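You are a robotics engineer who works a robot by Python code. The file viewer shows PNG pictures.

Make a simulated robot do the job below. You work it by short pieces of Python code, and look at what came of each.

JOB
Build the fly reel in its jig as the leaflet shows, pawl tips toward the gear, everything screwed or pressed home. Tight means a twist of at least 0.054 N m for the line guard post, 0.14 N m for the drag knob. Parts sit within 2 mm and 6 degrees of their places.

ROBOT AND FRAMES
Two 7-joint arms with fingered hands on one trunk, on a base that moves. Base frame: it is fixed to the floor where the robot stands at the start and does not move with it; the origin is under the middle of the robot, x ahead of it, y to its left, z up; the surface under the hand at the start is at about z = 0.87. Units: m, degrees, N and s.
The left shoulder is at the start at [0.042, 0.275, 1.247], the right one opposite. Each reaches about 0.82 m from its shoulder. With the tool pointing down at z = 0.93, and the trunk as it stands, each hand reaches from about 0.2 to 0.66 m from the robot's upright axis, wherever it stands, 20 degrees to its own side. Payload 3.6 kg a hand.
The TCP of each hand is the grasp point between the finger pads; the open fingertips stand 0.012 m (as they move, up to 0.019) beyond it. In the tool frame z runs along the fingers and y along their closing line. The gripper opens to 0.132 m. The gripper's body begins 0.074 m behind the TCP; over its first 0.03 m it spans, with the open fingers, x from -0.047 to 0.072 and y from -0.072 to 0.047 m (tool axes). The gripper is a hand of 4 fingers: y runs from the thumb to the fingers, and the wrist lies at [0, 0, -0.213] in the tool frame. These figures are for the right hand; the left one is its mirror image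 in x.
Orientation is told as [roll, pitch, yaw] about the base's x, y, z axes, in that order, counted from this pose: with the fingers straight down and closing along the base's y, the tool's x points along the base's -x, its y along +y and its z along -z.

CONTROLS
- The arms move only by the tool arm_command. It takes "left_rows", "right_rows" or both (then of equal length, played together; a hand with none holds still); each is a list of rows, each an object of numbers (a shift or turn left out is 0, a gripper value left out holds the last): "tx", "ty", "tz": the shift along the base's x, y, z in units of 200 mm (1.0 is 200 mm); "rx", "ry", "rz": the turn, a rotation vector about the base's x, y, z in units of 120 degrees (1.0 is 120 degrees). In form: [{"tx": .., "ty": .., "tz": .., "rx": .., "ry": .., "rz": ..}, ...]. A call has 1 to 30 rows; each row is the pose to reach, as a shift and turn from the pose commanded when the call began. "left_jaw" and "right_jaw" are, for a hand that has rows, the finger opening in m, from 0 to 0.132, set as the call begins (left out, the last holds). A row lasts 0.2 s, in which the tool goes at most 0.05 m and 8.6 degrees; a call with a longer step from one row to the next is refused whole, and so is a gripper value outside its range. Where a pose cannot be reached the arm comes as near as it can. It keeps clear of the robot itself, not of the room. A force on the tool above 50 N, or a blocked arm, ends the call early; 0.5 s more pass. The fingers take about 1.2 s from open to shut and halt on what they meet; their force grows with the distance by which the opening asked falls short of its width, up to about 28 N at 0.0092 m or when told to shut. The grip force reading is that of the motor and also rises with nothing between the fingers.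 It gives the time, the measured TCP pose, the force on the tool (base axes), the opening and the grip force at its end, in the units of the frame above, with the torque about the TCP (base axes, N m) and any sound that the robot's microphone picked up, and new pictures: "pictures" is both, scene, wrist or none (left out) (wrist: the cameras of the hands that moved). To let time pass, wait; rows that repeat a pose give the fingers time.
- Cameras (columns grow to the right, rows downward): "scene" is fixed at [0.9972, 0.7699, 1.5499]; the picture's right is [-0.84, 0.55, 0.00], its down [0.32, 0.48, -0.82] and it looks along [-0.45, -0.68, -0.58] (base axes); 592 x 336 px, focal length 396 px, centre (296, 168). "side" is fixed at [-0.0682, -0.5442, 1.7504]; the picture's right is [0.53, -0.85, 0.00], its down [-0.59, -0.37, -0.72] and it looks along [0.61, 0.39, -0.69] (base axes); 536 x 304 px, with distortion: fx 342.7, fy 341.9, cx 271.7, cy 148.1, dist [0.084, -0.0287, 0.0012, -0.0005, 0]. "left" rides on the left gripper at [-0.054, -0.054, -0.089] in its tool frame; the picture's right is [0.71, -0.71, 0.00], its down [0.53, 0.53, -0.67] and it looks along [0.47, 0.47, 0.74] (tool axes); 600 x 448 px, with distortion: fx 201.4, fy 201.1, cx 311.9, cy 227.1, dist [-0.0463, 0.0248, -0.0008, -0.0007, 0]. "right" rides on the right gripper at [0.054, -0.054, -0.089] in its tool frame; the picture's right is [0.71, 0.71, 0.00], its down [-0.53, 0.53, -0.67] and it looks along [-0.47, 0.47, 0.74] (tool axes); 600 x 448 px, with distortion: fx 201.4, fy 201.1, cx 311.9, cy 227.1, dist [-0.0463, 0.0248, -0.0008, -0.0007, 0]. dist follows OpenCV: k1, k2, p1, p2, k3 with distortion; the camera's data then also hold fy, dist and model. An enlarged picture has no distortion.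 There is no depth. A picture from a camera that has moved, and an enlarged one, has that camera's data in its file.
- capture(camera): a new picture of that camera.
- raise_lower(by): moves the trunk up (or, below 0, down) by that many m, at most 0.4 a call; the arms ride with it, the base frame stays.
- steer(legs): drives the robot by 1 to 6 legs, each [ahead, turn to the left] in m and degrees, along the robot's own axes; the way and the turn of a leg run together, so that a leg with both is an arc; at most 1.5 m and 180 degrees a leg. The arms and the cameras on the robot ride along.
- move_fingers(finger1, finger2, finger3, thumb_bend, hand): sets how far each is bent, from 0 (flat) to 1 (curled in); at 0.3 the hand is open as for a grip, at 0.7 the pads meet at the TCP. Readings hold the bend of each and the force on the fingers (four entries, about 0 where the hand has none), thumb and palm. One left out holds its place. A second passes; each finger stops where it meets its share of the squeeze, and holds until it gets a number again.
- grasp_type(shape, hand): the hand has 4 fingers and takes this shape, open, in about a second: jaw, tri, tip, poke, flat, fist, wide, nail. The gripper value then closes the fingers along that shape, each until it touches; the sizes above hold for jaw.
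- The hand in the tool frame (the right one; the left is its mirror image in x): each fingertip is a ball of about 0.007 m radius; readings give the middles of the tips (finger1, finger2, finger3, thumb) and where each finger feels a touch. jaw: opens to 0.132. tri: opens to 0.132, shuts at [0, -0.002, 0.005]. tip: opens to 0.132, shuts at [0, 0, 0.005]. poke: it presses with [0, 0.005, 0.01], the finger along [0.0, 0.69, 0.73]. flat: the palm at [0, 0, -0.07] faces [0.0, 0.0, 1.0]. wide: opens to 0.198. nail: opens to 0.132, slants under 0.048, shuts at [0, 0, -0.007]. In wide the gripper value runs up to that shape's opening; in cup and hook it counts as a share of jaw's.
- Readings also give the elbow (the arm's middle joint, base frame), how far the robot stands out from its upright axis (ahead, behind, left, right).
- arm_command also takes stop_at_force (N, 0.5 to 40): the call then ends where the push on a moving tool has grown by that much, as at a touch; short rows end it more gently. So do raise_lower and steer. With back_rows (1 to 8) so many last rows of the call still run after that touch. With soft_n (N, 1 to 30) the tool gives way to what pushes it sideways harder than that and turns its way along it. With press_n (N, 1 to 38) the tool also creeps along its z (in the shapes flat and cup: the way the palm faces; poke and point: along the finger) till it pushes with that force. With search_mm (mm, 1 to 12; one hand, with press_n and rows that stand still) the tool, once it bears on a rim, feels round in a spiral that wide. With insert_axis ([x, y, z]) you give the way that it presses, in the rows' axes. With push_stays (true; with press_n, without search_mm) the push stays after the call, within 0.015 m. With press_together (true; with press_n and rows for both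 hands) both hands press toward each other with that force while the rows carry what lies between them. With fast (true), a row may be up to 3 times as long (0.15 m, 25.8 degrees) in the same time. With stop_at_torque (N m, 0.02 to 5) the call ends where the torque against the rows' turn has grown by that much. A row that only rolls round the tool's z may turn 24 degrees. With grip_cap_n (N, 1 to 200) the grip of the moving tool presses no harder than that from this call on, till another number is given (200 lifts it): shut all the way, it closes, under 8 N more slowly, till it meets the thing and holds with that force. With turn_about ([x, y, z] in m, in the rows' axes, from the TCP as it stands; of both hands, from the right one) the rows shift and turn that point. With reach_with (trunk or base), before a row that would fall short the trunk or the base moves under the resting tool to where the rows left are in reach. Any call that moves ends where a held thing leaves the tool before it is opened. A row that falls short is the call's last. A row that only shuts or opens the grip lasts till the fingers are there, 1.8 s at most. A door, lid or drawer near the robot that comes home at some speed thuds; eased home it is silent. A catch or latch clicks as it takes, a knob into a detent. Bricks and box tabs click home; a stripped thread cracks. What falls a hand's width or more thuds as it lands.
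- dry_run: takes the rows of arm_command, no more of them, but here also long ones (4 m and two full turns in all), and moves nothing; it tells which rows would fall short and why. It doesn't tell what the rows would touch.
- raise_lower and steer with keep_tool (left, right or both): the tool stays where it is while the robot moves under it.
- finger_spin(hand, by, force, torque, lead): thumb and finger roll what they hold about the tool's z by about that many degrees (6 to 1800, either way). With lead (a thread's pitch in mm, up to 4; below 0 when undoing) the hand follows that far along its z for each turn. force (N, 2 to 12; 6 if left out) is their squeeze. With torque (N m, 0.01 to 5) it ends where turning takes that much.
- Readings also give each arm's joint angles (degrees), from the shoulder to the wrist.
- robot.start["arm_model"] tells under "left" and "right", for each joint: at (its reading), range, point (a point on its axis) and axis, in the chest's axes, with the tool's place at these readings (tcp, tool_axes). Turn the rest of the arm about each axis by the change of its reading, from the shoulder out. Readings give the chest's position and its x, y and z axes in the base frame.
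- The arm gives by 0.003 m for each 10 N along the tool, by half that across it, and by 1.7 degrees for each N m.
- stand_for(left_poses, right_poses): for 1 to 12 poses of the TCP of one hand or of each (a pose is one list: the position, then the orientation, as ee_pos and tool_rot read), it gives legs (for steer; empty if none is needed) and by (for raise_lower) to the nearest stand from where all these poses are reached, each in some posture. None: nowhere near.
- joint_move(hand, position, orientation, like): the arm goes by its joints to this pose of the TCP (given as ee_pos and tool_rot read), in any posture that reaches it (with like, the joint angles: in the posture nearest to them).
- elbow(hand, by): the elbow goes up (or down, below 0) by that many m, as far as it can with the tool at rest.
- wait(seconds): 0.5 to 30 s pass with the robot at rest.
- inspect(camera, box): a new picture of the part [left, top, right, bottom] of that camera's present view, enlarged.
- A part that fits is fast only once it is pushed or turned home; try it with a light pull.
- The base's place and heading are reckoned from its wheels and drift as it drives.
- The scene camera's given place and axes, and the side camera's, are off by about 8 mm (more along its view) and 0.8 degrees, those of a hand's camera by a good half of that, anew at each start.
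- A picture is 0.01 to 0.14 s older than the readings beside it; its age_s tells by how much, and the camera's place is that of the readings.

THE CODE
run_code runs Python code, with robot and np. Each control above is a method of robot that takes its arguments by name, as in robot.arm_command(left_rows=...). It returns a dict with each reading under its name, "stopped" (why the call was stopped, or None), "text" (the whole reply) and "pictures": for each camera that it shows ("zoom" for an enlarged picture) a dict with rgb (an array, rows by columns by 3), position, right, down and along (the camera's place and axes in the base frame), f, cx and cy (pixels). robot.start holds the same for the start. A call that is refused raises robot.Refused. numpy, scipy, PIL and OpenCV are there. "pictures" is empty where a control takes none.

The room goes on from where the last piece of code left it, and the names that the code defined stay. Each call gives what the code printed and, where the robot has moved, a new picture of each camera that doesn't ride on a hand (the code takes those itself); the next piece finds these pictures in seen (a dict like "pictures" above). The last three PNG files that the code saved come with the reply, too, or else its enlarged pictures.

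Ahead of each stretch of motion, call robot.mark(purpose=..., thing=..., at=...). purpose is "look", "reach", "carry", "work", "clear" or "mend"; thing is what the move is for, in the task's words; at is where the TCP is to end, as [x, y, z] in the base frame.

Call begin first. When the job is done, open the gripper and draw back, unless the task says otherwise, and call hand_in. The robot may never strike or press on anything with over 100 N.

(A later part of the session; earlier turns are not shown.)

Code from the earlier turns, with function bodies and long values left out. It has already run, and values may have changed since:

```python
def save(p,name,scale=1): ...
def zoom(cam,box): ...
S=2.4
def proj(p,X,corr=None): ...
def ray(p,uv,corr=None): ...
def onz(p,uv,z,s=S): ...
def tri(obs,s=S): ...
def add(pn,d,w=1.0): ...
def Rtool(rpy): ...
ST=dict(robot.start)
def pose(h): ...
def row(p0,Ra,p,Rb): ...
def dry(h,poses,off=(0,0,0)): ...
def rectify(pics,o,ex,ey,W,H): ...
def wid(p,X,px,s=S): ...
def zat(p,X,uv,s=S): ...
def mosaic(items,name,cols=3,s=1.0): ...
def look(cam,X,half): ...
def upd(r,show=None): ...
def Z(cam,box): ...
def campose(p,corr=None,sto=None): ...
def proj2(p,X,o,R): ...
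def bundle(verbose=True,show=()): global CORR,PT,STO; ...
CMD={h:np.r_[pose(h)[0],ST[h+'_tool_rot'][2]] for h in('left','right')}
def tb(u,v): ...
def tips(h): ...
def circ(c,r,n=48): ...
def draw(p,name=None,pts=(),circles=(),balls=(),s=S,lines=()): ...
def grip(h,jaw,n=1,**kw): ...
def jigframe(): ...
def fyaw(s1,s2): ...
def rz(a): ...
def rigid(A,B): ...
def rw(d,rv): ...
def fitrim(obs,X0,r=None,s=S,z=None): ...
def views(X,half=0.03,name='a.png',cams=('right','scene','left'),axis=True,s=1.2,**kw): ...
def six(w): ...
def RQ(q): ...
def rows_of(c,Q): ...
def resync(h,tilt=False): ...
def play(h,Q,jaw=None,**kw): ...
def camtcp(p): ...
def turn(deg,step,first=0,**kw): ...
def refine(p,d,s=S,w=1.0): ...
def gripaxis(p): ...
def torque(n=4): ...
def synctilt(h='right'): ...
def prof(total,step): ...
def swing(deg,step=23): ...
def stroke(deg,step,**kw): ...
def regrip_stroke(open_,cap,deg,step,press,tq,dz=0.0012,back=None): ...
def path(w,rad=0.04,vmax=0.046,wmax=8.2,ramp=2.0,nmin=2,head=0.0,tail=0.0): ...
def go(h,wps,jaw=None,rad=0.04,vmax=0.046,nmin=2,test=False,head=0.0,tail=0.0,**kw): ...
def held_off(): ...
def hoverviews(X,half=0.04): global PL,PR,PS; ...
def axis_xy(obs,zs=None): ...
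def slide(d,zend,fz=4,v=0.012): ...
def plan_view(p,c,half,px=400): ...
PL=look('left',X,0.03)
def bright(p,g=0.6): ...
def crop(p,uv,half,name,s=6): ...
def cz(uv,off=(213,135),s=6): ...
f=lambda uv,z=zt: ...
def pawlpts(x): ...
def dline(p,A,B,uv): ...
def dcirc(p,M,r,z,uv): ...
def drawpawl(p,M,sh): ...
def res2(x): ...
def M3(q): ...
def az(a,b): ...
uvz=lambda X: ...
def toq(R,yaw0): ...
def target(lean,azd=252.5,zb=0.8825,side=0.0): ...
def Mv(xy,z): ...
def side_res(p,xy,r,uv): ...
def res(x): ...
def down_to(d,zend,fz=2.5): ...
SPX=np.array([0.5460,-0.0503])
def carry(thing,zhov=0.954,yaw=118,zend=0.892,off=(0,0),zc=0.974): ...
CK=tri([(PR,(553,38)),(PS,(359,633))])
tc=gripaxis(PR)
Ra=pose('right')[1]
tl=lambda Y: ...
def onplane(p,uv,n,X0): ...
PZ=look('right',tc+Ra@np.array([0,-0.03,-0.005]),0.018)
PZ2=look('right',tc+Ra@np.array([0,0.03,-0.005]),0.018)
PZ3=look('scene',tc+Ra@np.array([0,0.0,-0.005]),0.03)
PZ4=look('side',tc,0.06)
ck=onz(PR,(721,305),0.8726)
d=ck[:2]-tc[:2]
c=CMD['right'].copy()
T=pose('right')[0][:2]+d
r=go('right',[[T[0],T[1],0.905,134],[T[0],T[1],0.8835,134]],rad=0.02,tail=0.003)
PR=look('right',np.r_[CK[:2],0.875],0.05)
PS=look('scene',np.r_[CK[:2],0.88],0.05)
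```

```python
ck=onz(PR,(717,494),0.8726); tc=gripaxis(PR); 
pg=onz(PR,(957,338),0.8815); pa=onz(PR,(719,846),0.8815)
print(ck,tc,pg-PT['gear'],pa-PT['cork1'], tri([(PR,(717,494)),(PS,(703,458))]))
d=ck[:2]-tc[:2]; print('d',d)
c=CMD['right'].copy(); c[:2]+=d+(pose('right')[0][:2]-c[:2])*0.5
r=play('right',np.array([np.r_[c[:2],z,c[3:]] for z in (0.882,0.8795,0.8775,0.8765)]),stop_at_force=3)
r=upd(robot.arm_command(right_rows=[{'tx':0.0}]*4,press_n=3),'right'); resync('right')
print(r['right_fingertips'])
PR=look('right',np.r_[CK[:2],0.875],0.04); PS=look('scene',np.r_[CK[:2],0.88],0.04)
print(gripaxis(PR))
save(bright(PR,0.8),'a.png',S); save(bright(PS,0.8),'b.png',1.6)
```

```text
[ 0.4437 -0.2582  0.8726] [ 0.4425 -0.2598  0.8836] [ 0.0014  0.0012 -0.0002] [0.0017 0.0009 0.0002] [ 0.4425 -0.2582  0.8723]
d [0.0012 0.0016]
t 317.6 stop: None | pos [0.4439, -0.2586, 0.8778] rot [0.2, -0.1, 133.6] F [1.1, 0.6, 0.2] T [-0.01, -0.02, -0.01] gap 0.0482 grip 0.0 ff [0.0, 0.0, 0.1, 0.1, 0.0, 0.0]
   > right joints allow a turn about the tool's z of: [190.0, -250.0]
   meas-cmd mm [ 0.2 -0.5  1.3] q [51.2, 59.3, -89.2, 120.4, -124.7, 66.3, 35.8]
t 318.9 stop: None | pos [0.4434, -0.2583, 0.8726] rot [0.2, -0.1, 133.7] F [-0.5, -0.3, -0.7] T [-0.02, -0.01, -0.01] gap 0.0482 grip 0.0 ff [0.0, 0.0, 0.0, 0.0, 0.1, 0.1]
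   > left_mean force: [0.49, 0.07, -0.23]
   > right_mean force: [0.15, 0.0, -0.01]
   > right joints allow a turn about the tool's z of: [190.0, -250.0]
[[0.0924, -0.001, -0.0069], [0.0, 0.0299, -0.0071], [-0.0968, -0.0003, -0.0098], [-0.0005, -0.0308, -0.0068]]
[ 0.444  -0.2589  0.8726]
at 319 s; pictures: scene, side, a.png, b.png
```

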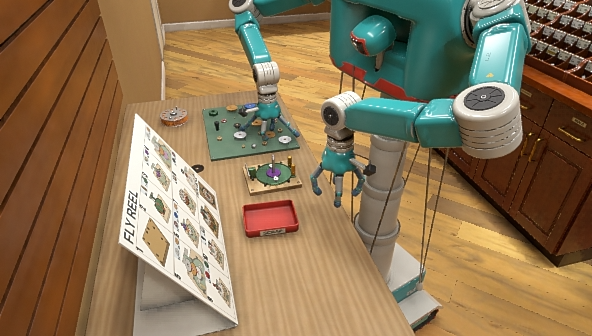

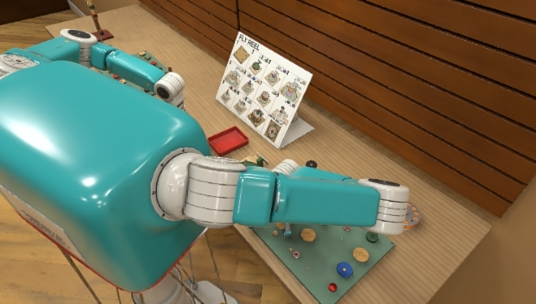

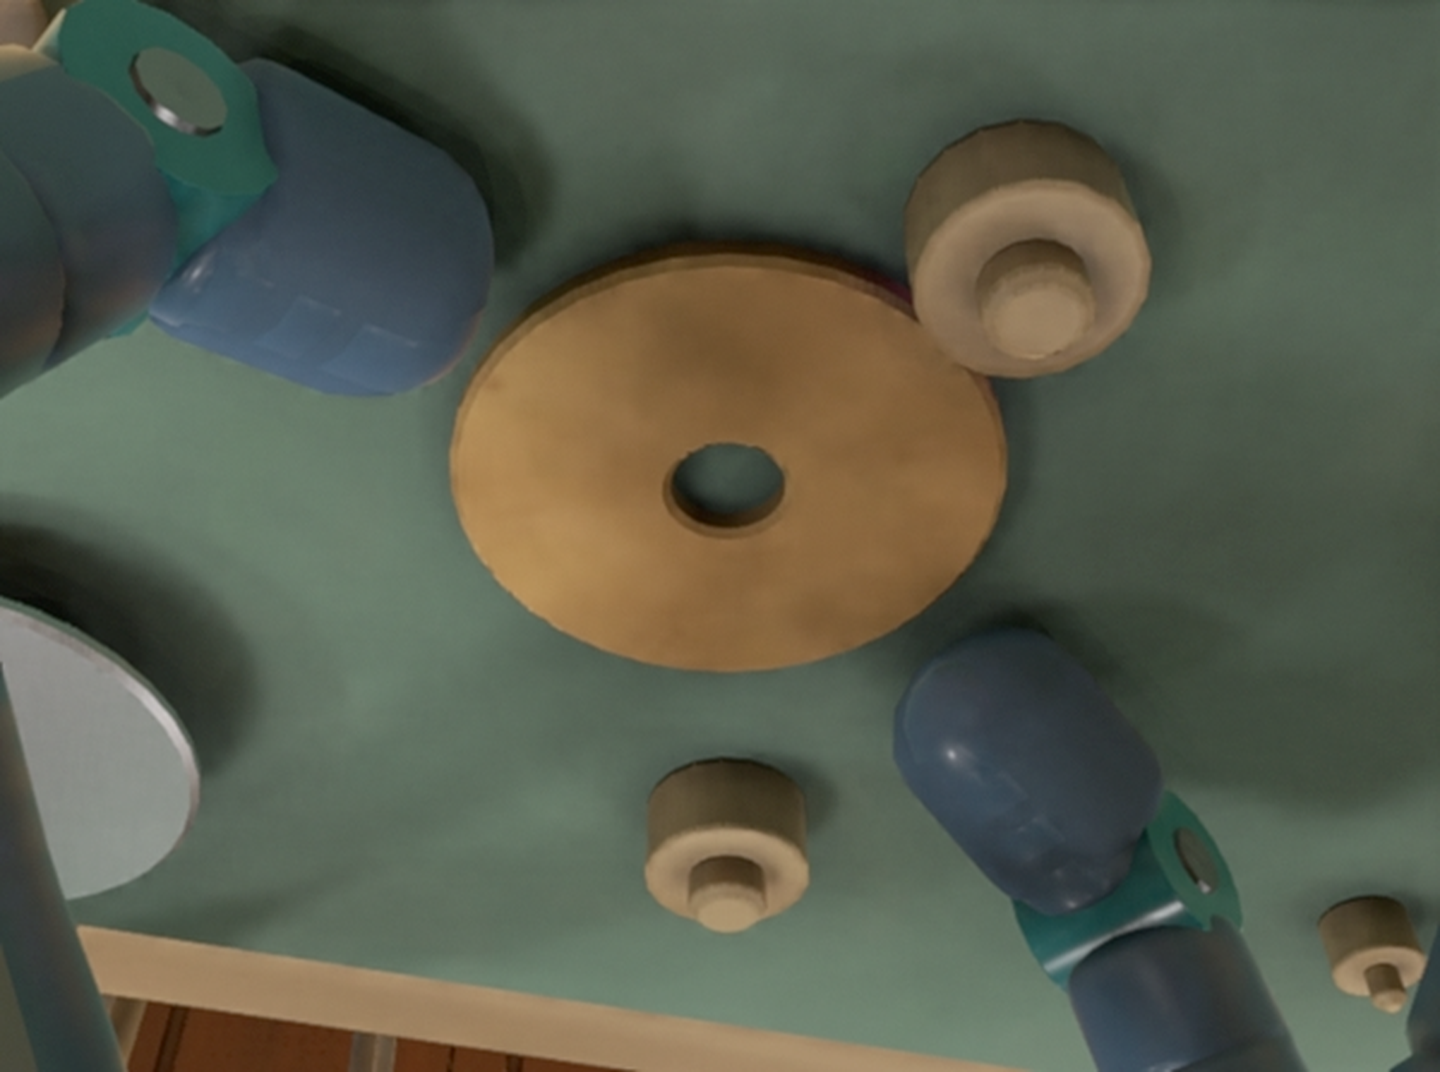

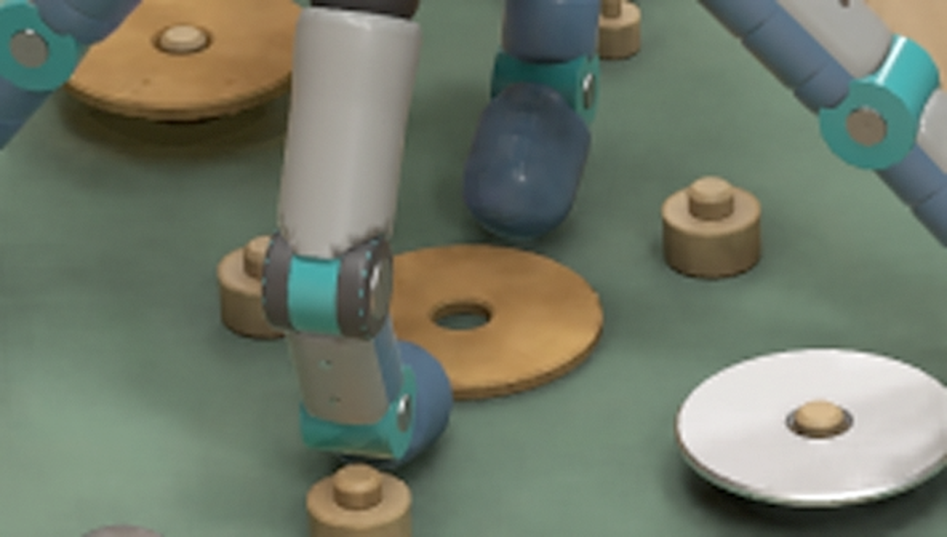

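```python
r=upd(robot.arm_command(right_rows=[{'tx':0.0}]*4,press_n=3),'right'); resync('right')
print(r['right_fingertips'])
```

```text
t 320.1 stop: None | pos [0.4436, -0.2585, 0.8699] rot [0.2, 0.0, 133.6] F [-0.3, -1.0, 3.3] T [0.02, 0.03, 0.0] gap 0.0488 grip 0.1 ff [0.1, 2.1, 0.0, 0.0, 1.8, 0.1]
   > left_mean force: [0.24, 0.16, -0.04]
   > right_mean force: [0.19, 0.04, 1.24]
   > right_touch: [-, [-0.0005, 0.0271, 0.0], -, [0.0006, -0.028, 0.0004]]
   > right joints allow a turn about the tool's z of: [190.0, -250.0]
[[0.0924, -0.001, -0.0069], [0.0, 0.0311, -0.0071], [-0.0968, -0.0003, -0.0098], [0.0001, -0.0295, -0.0069]]
at 320 s; pictures: scene, side
```

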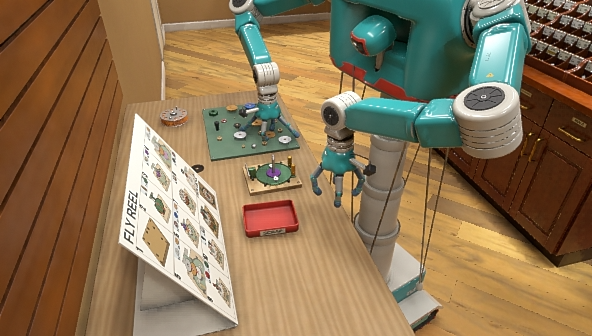

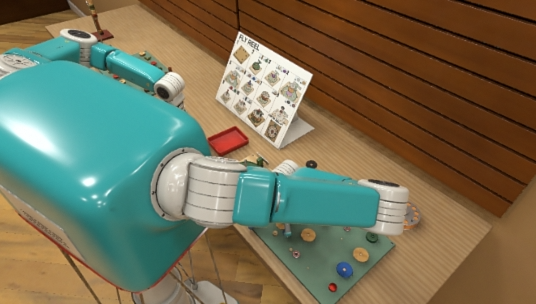

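```python
r=grip('right',0.0,grip_cap_n=5,press_n=3)
PR=look('right',np.r_[CK[:2],0.875],0.04); PS=look('scene',np.r_[CK[:2],0.88],0.04)
save(bright(PR,0.8),'a.png',S); save(bright(PS,0.8),'b.png',1.6)
```

```text
t 320.8 stop: None | pos [0.4432, -0.2583, 0.8703] rot [0.1, 0.0, 133.7] F [0.7, 0.6, 3.6] T [0.0, 0.03, -0.02] gap 0.0376 grip 5.3 ff [0.0, 3.4, 0.0, 0.1, 4.6, 0.0]
   > right_touch: [-, [0.0015, 0.0216, -0.0013], -, [-0.0016, -0.0205, -0.0031]]
   > right joints allow a turn about the tool's z of: [190.0, -250.0]
   tips mm [[92.4, 0.8, -5.6], [-0.3, 26.6, -6.4], [-96.8, -0.3, -9.8], [0.1, -25.9, -6.4]]
at 321 s; pictures: scene, side, a.png, b.png
```

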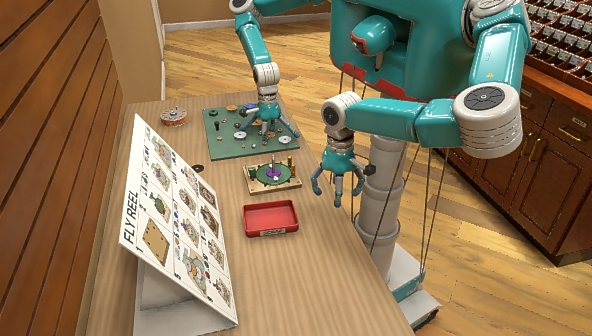

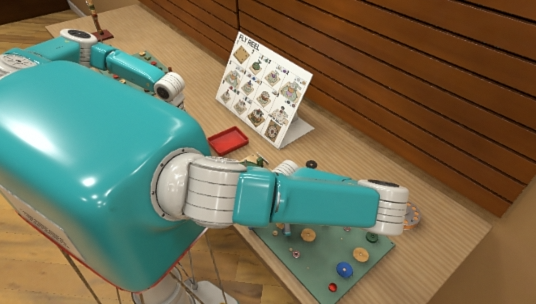

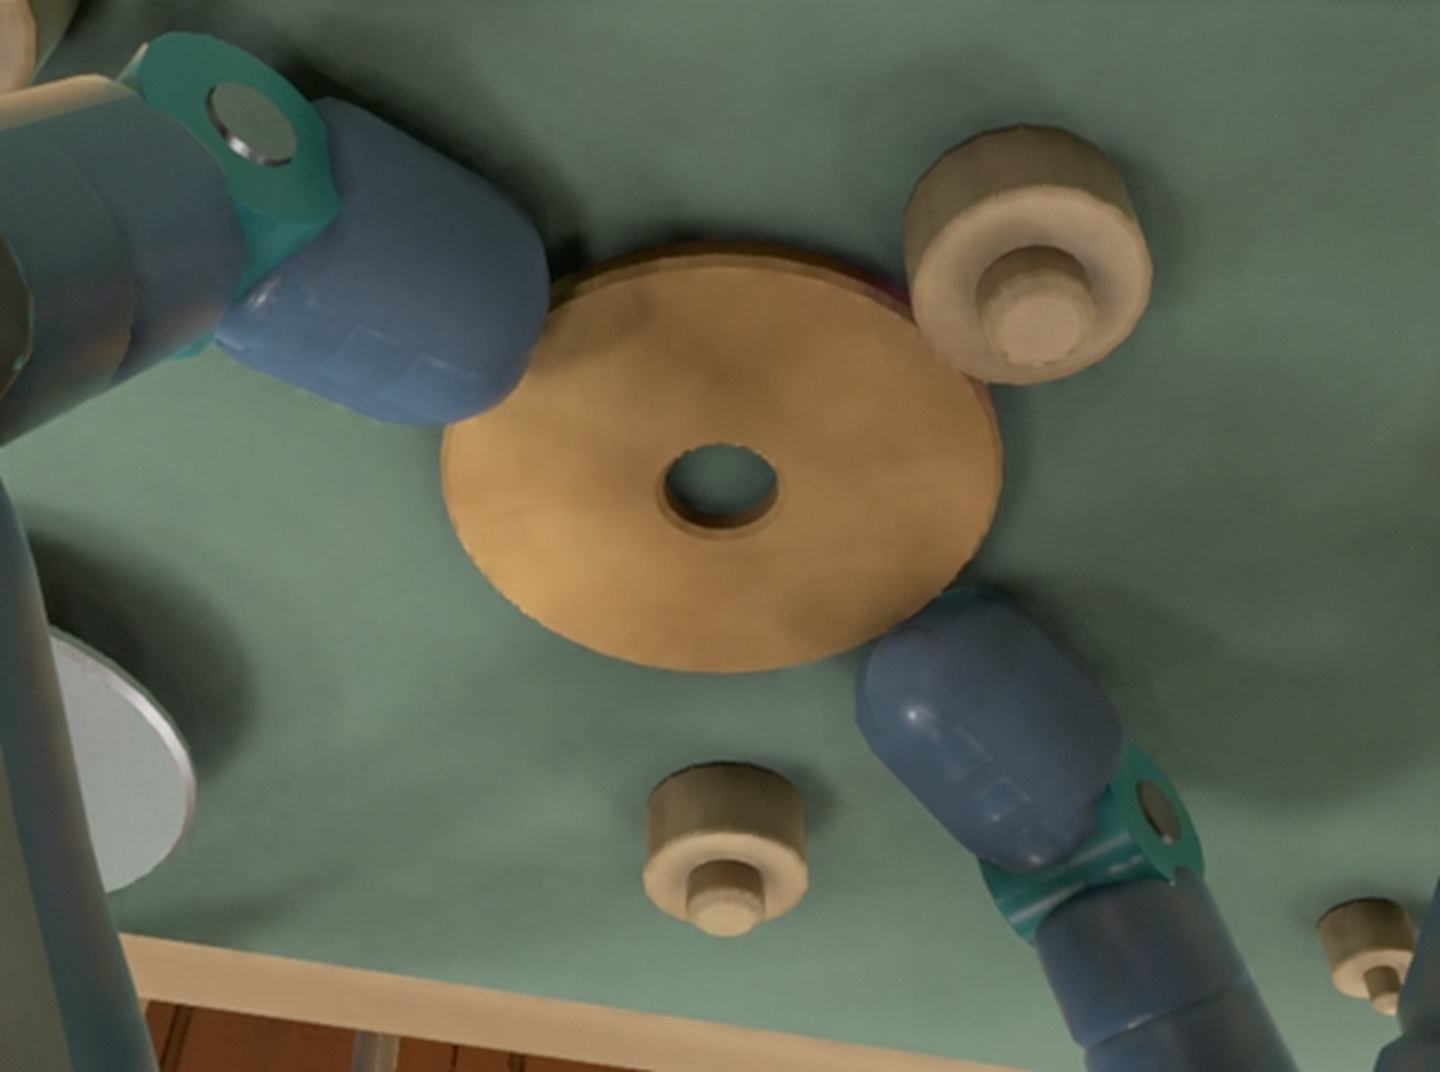

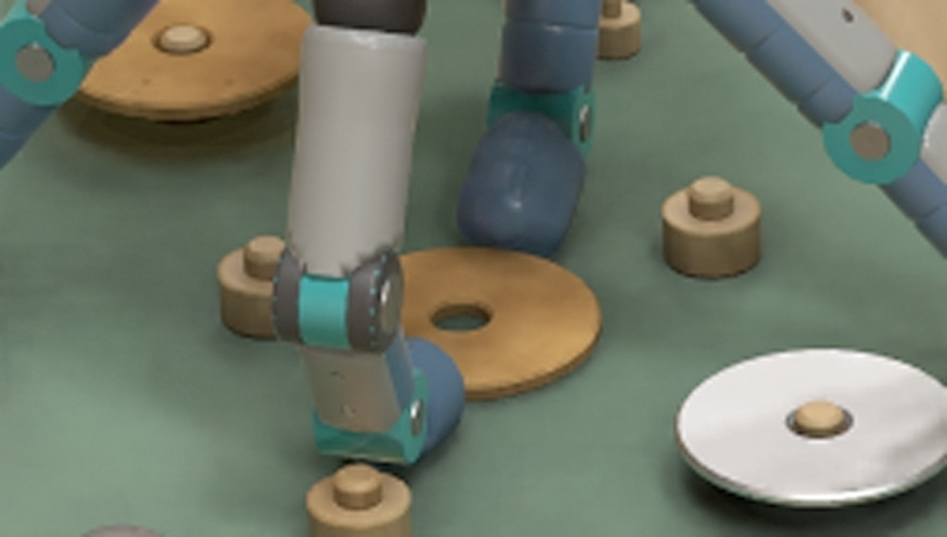

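```python
robot.mark(purpose='carry',thing='cork washer',at=[SPX[0],SPX[1],0.887])
c=CMD['right'].copy()
r=play('right',np.array([c+[-0.0007,0.0006,dz,0,0,0] for dz in (0.004,0.012,0.020,0.026)]))
print(r['right_fingertips'])
Xh=pose('right')[0]
PR=look('right',Xh,0.035); PS=look('scene',Xh,0.03)
mosaic([draw(bright(PR,0.8),s=1.4),draw(bright(PS,0.8),s=1.4)],'b.png',2)
```

```text
t 322.1 stop: None | pos [0.4434, -0.2576, 0.8954] rot [0.2, -0.1, 133.6] F [0.3, -0.3, 0.7] T [0.01, -0.01, -0.02] gap 0.0379 grip 4.8 ff [0.1, 4.0, 0.0, 0.0, 3.8, 0.0]
   > right_touch: [-, [0.002, 0.0225, -0.0009], -, [-0.0013, -0.0209, -0.0009]]
   > right joints allow a turn about the tool's z of: [190.0, -250.0]
   meas-cmd mm [ 0.9  0.1 -0.9] q [52.4, 60.7, -88.0, 123.2, -123.1, 68.1, 36.4]
[[0.0835, 0.0003, 0.0], [0.0, 0.025, -0.0058], [-0.081, -0.0002, 0.0023], [-0.0004, -0.0248, -0.0067]]
at 322 s; pictures: scene, side, b.png
```

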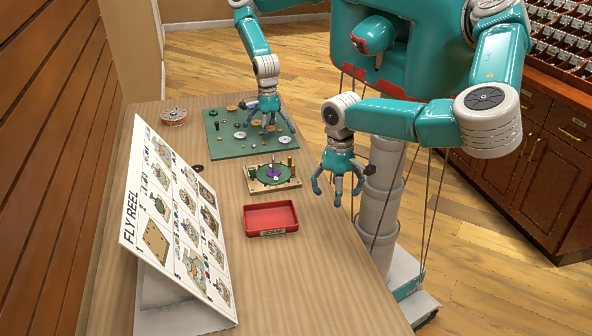

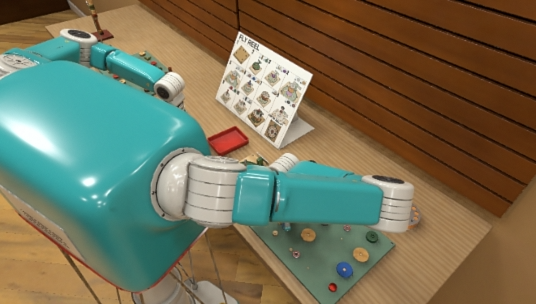

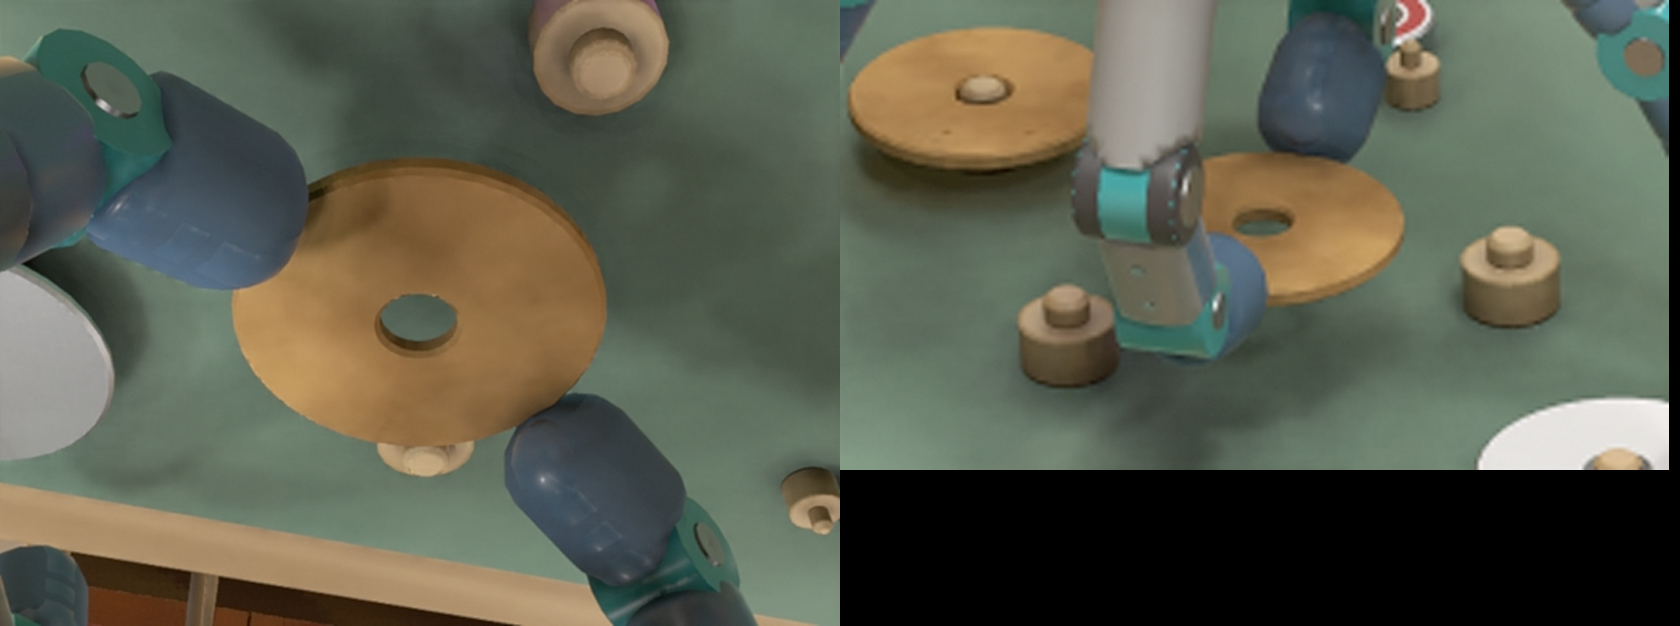

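```python
def carry(thing,zhov=0.954,yaw=118,zend=0.892,off=(0,0),zc=0.974,head=0.004,zX=None,up=0.03):
    robot.mark(purpose='carry',thing=thing,at=[SPX[0],SPX[1],zend])
    c=CMD['right'].copy(); T=SPX+off; u=T-c[:2]; u/=np.linalg.norm(u)
    r=go('right',[[c[0],c[1],c[2]+up,c[3]],[*(c[:2]+u*0.05),zc-0.004,c[3]+(yaw-c[3])*0.2],[*(T-u*0.012),zc,yaw],[*T,zhov,yaw]],rad=0.02,head=head,tail=0.003)
    print(r['right_fingertips'])
    if not r['stopped']: hov(0.945 if zX is None else zX)
    return r
def hov(z,half=0.033):
    global PR,PS,PL
    X=np.r_[SPX,z]
    PR=look('right',X-[0,0,0.012],half*1.25); PS=look('scene',X-[0,0,0.008],half); PL=look('left',X-[0,0,0.016],half*1.15)
    save(bright(PR,0.8),'a.png',S); save(bright(PS,0.8),'b.png',S); save(bright(PL,0.8),'c.png',S)
r=carry('cork washer',zhov=0.949,zend=0.888,zc=0.968,head=0.012,up=0.02)
```

```text
t 324.8 stop: None | pos [0.545, -0.0498, 0.9471] rot [-0.1, 0.3, 118.3] F [-0.3, 0.2, -0.2] T [0.0, -0.02, -0.01] gap 0.0379 grip 4.1 ff [0.0, 4.0, 0.0, 0.1, 3.9, 0.0]
   > right_touch: [-, [0.0017, 0.0218, -0.0004], -, [-0.0011, -0.0213, -0.0005]]
   > right joints allow a turn about the tool's z of: [150.0, -220.0]
   meas-cmd mm [-1.   0.5 -1.9] q [68.2, 24.6, -79.9, 91.9, -109.3, 80.5, 52.8]
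[[0.0796, -0.0002, 0.0017], [0.0, 0.025, -0.0058], [-0.0797, 0.0005, 0.0022], [-0.0004, -0.0248, -0.0067]]
at 325 s; pictures: scene, side, a.png, b.png, c.png
```

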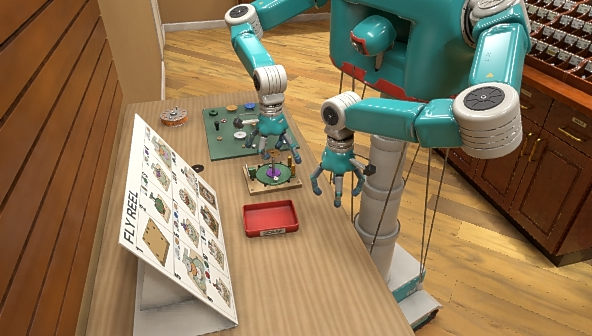

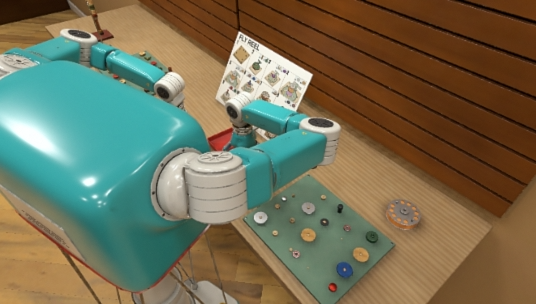

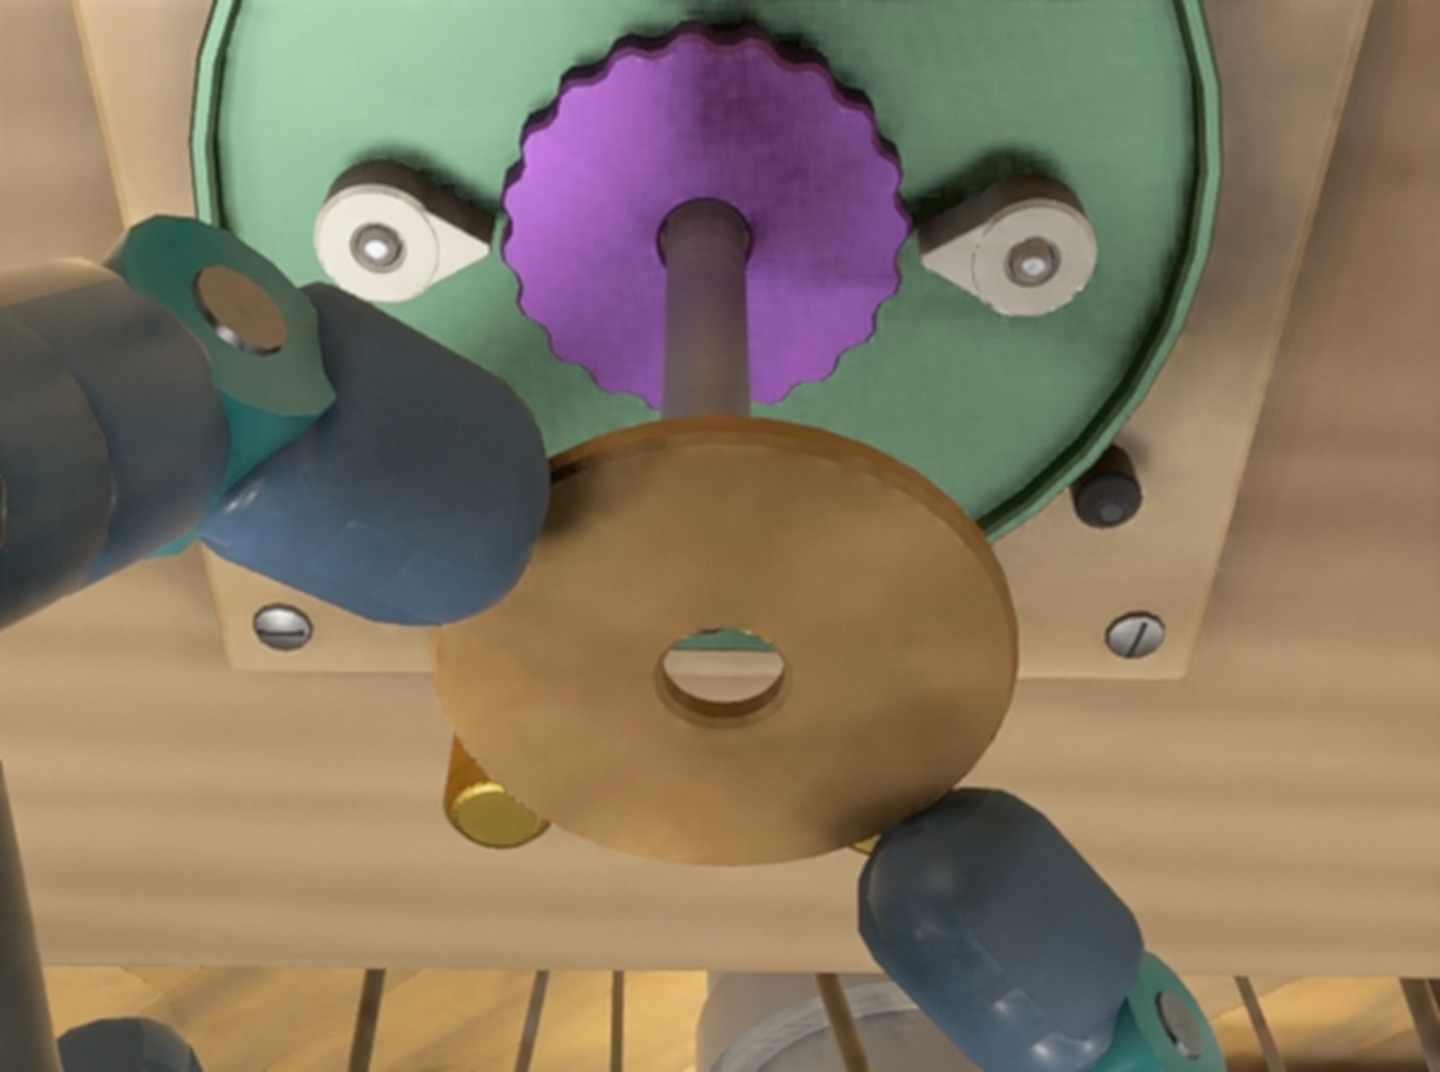

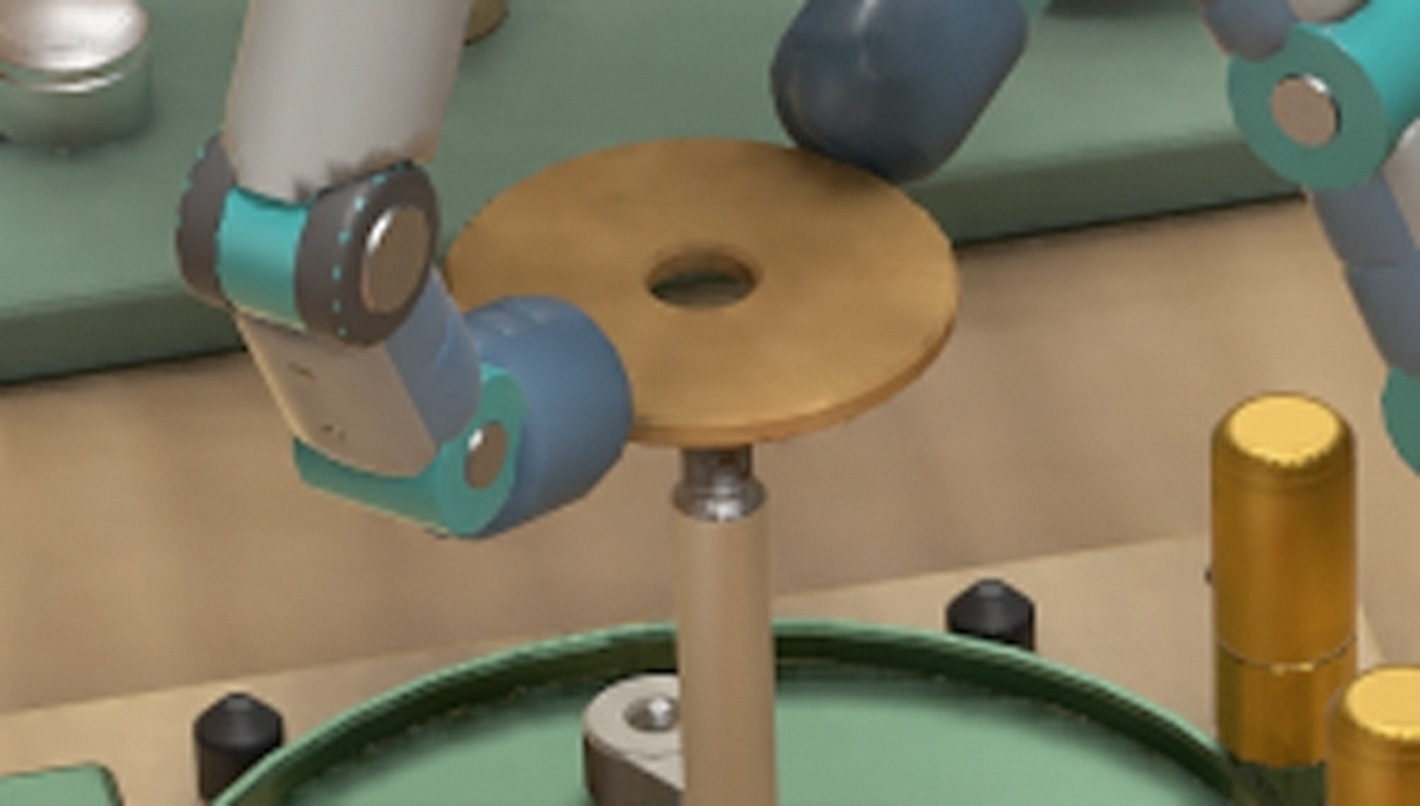

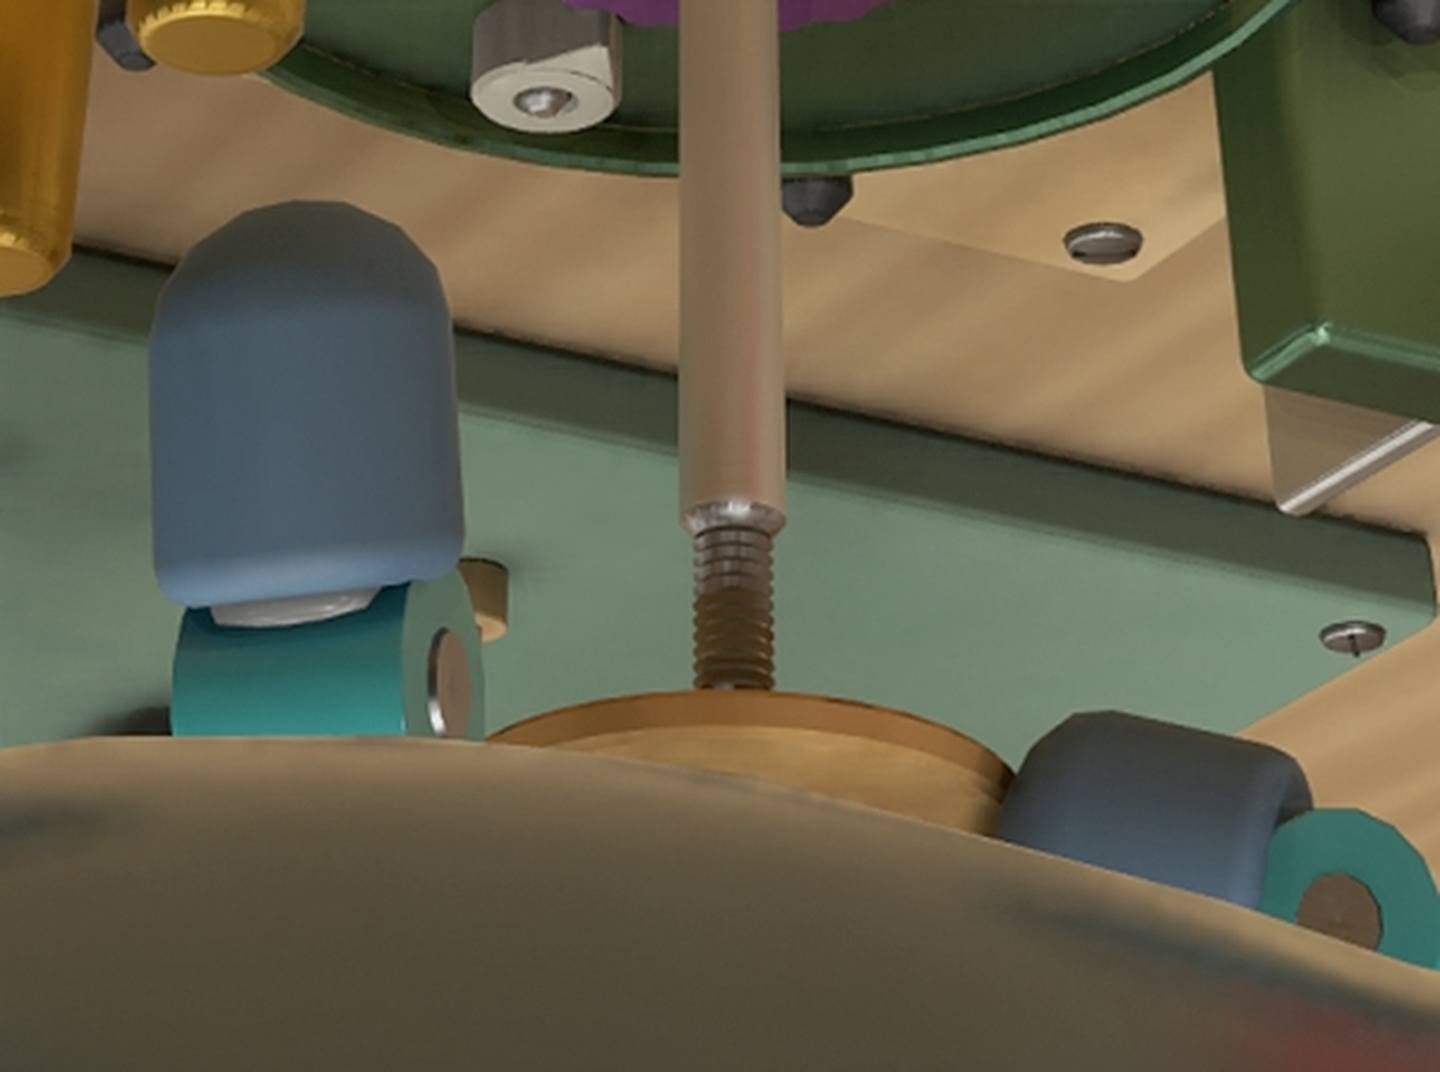

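```python
def align(hR,hS,sR,sS):
    global SPX
    h,e=axis_xy([(PR,hR),(PS,hS)]); s_,e2=axis_xy([(PR,sR),(PS,sS)])
    H=np.r_[h,0]; print('hole',h,'z',round(zat(PR,H,hR),4),round(zat(PS,H,hS),4),'spindle',s_,'d mm',((s_-h)*1000).round(2),'tcp',gripaxis(PR))
    return s_-h
d=align((723,677),(704,277),(706.5,410),(719,500))
r=slide(d,0.889,fz=3)
print(r['right_fingertips'])
X=np.r_[SPX,0.888]
PR=look('right',X,0.045); PS=look('scene',X,0.045); PL=look('left',X,0.045)
mosaic([draw(bright(p,0.8),s=1.4) for p in (PR,PL,PS)],'b.png',2)
```

```text
hole [ 0.546  -0.0506] z 0.9492 0.9491 spindle [ 0.546  -0.0493] d mm [0.09 1.24] tcp [ 0.5451 -0.0504  0.9464]
t 327.9 stop: None | pos [0.5468, -0.0498, 0.8882] rot [-0.1, 0.3, 118.3] F [0.2, 0.6, 1.0] T [-0.02, 0.0, 0.0] gap 0.0377 grip 5.2 ff [0.1, 4.2, 0.0, 0.1, 3.9, 0.0]
   > right_touch: [-, [0.0012, 0.022, -0.0018], -, [-0.0011, -0.0211, -0.0006]]
   > right joints allow a turn about the tool's z of: [150.0, -220.0]
   meas-cmd mm [ 0.7 -0.7 -0.8] q [63.7, 21.0, -83.4, 84.3, -113.5, 75.0, 49.8]
[[0.0796, -0.0002, 0.0017], [0.0001, 0.0255, -0.0066], [-0.0797, 0.0005, 0.0022], [-0.0004, -0.0248, -0.0067]]
at 328 s; pictures: scene, side, b.png
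```

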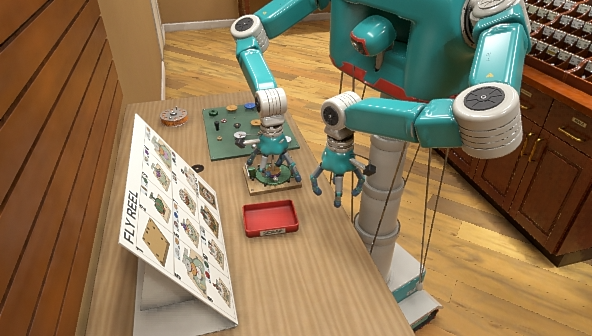

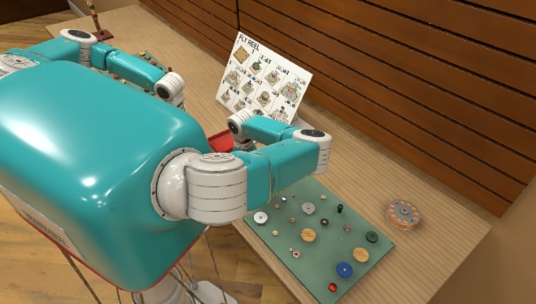

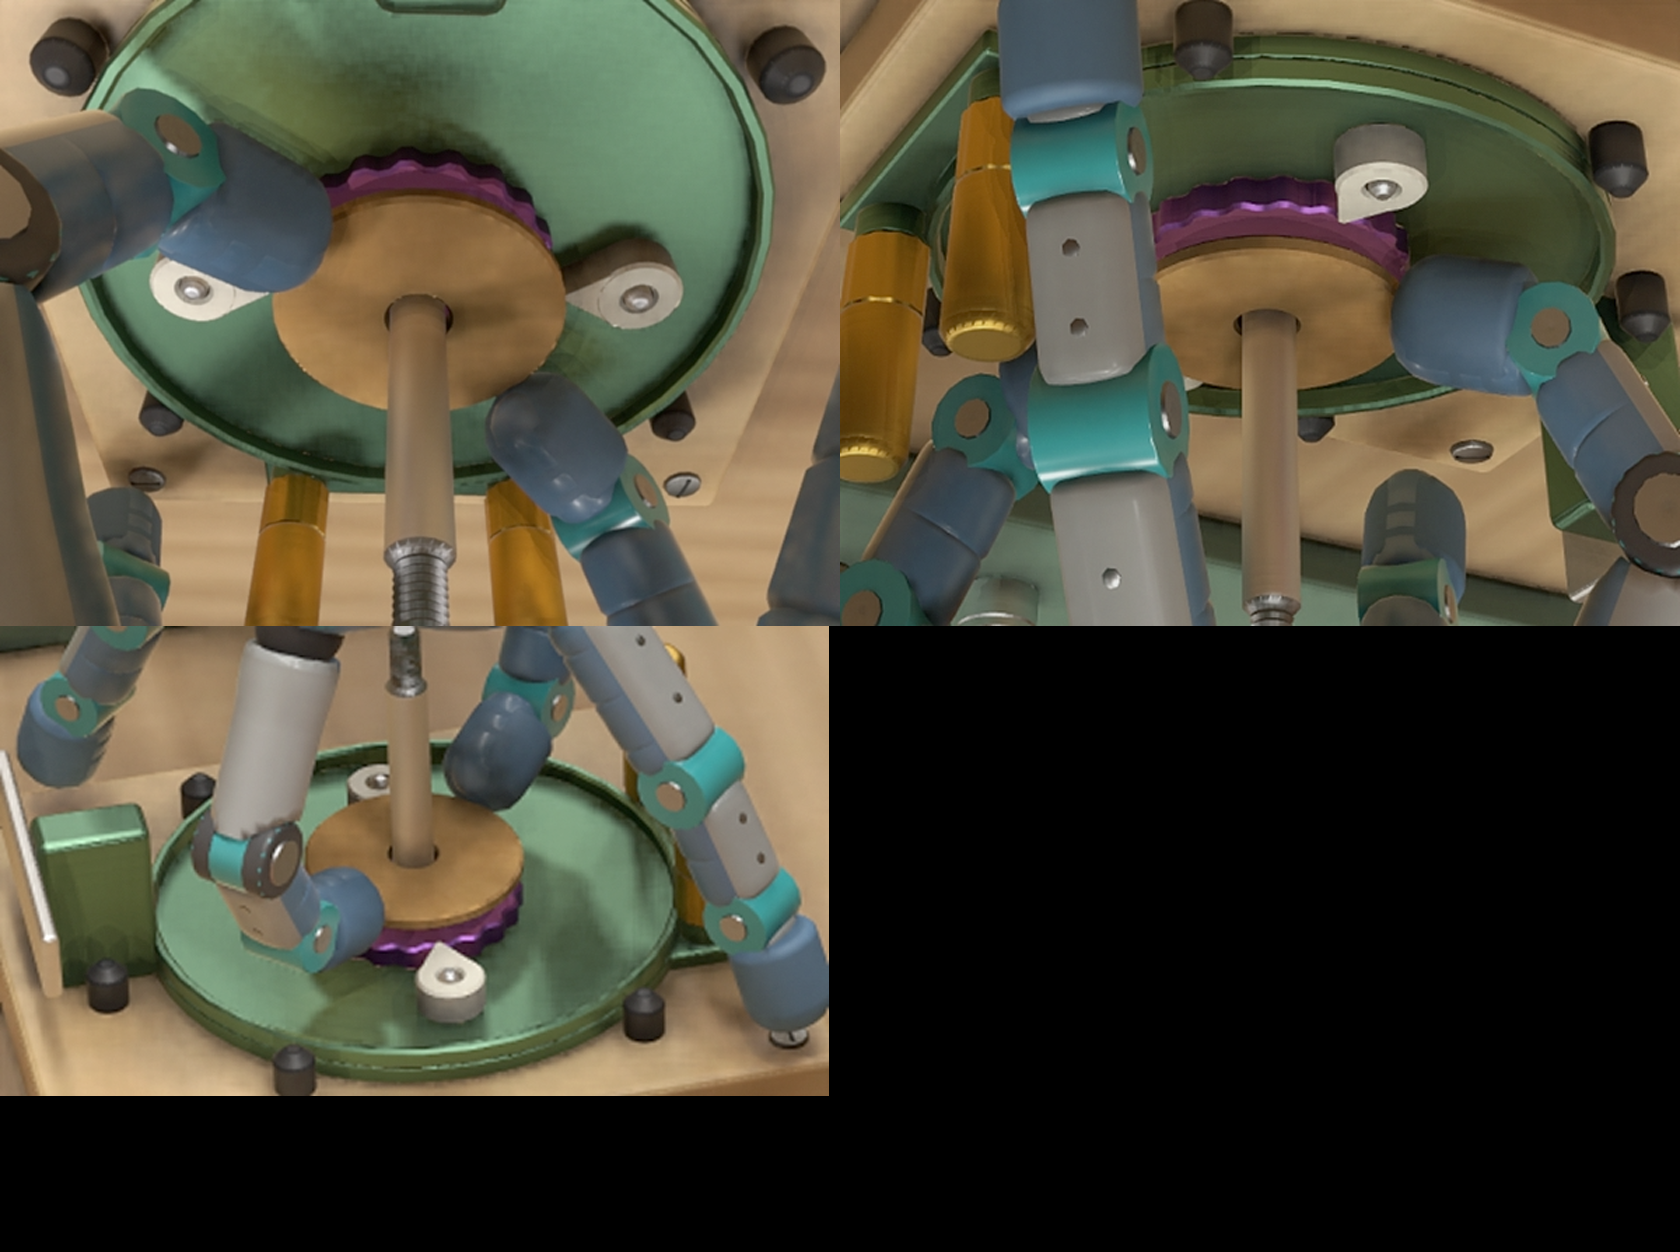

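```python
robot.mark(purpose='clear',thing='cork washer',at=[SPX[0],SPX[1],0.96])
r=grip('right',0.048,grip_cap_n=200)
OB={'pg1':(0.594,-0.319,8,0.8815),'pg2':(0.551,-0.230,8,0.8815),'pg3':(0.4855,-0.2135,8,0.8815),'pg4':(0.4643,-0.279,8,0.8815),'pg5':(0.3997,-0.258,8,0.8815),
    'sp1':(0.381,-0.324,5,0.881),'pp1':(0.3584,-0.388,3,0.875),'pp2':(0.488,-0.429,3,0.875)}
for k,(r_,t_) in dict(steel1=(21,.8815),steel2=(21,.8815),cork2=(21,.8815),cork3=(21,.8815),blue=(21,.8825),black=(13,.8815),bear1=(10,.875),bear2=(10,.875),knob=(17,.887),cap=(10.5,.878),handle=(8.5,.9),cw=(8,.879)).items():
    OB[k]=(PT[k][0],PT[k][1],r_,t_)
def segd(p,a,b):
    t=np.clip((p-a)@(b-a)/((b-a)@(b-a)),0,1); return np.linalg.norm(p-a-t*(b-a))
def clear_nail(name,yaw,rp=(0.028,0.048),zmin=0.0):
    X=np.array(OB[name][:2]); best=(99,None)
    for a,(r0,r1) in ((90,rp),(270,rp),(0,(0.074,0.097)),(180,(0.074,0.097))):
        e=np.array([np.cos(np.radians(yaw+a)),np.sin(np.radians(yaw+a))])
        for k,(x_,y_,r_,t_) in OB.items():
            if k==name or t_<zmin: continue
            q0=r0 if t_<0.89 or a in(90,270) else 0.05; q1=r1 if t_<0.89 or a in (0,180) else r1+0.012
            dd=segd(np.array([x_,y_]),X+e*q0,X+e*q1)*1000-r_-8.5
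            if dd<best[0]: best=(dd,k)
    return best
def scan(name,**kw):
    print(name,' '.join(f"{y}:{clear_nail(name,y,**kw)[0]:.0f}" for y in range(30,210,6)))
for k in ('steel1','steel2','cork2','cork3','blue','black'): scan(k)
PS=look('scene',np.r_[SPX,0.888],0.04); save(bright(PS,0.8),'a.png',1.6)
```

```text
t 329.2 stop: None | pos [0.547, -0.05, 0.8884] rot [-0.1, 0.3, 118.3] F [0.0, 0.5, -0.5] T [0.02, -0.01, -0.01] gap 0.0486 grip 0.0 ff [0.0, 0.0, 0.1, 0.0, 0.0, 0.0]
   > left_mean force: [-0.02, -0.06, -0.11]
   > right_mean force: [0.08, -0.01, 0.0]
   > right joints allow a turn about the tool's z of: [150.0, -220.0]
   tips mm [[92.4, -0.2, -6.0], [-0.3, 30.0, -7.2], [-94.9, 0.4, -8.1], [-0.5, -30.5, -6.0]]
steel1 30:30 36:25 42:21 48:15 54:7 60:0 66:-6 72:-10 78:-8 84:-1 90:6 96:13 102:9 108:-1 114:-11 120:-12 126:-2 132:8 138:15 144:8 150:0 156:-6 162:-11 168:-9 174:-2 180:5 186:13 192:18 198:23 204:28
steel2 30:-25 36:-15 42:-5 48:4 54:2 60:-5 66:-11 72:-15 78:-12 84:-6 90:-8 96:-16 102:-8 108:-2 114:-12 120:-12 126:-2 132:8 138:10 144:5 150:0 156:-6 162:-10 168:-8 174:-2 180:5 186:6 192:-4 198:-14 204:-24
cork2 30:-25 36:-15 42:-5 48:4 54:6 60:-0 66:-7 72:-10 78:-7 84:-1 90:2 96:3 102:6 108:-1 114:-11 120:-12 126:-2 132:6 138:6 144:2 150:-5 156:-11 162:-15 168:-13 174:-10 180:-13 186:-8 192:-4 198:-14 204:-24
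cork3 30:7 36:-2 42:-12 48:-16 54:-6 60:-6 66:-8 72:-9 78:-9 84:-6 90:-3 96:1 102:4 108:8 114:12 120:17 126:15 132:8 138:1 144:-6 150:-13 156:-19 162:-24 168:-20 174:-23 180:-18 186:-11 192:-3 198:4 204:11
blue 30:-7 36:3 42:7 48:2 54:-2 60:-6 66:-8 72:-9 78:-9 84:-9 90:-7 96:-4 102:1 108:4 114:-6 120:-7 126:3 132:8 138:1 144:-6 150:-13 156:-19 162:-24 168:-20 174:-14 180:-7 186:-0 192:7 198:4 204:-6
black 30:-13 36:-3 42:7 48:1 54:-6 60:-13 66:-19 72:-23 78:-20 84:-14 90:-7 96:-2 102:-8 108:-12 114:-11 120:-12 126:-2 132:6 138:1 144:-6 150:-13 156:-19 162:-23 168:-21 174:-14 180:-7 186:-0 192:2 198:-0 204:-10
at 329 s; pictures: scene, side, a.png
```

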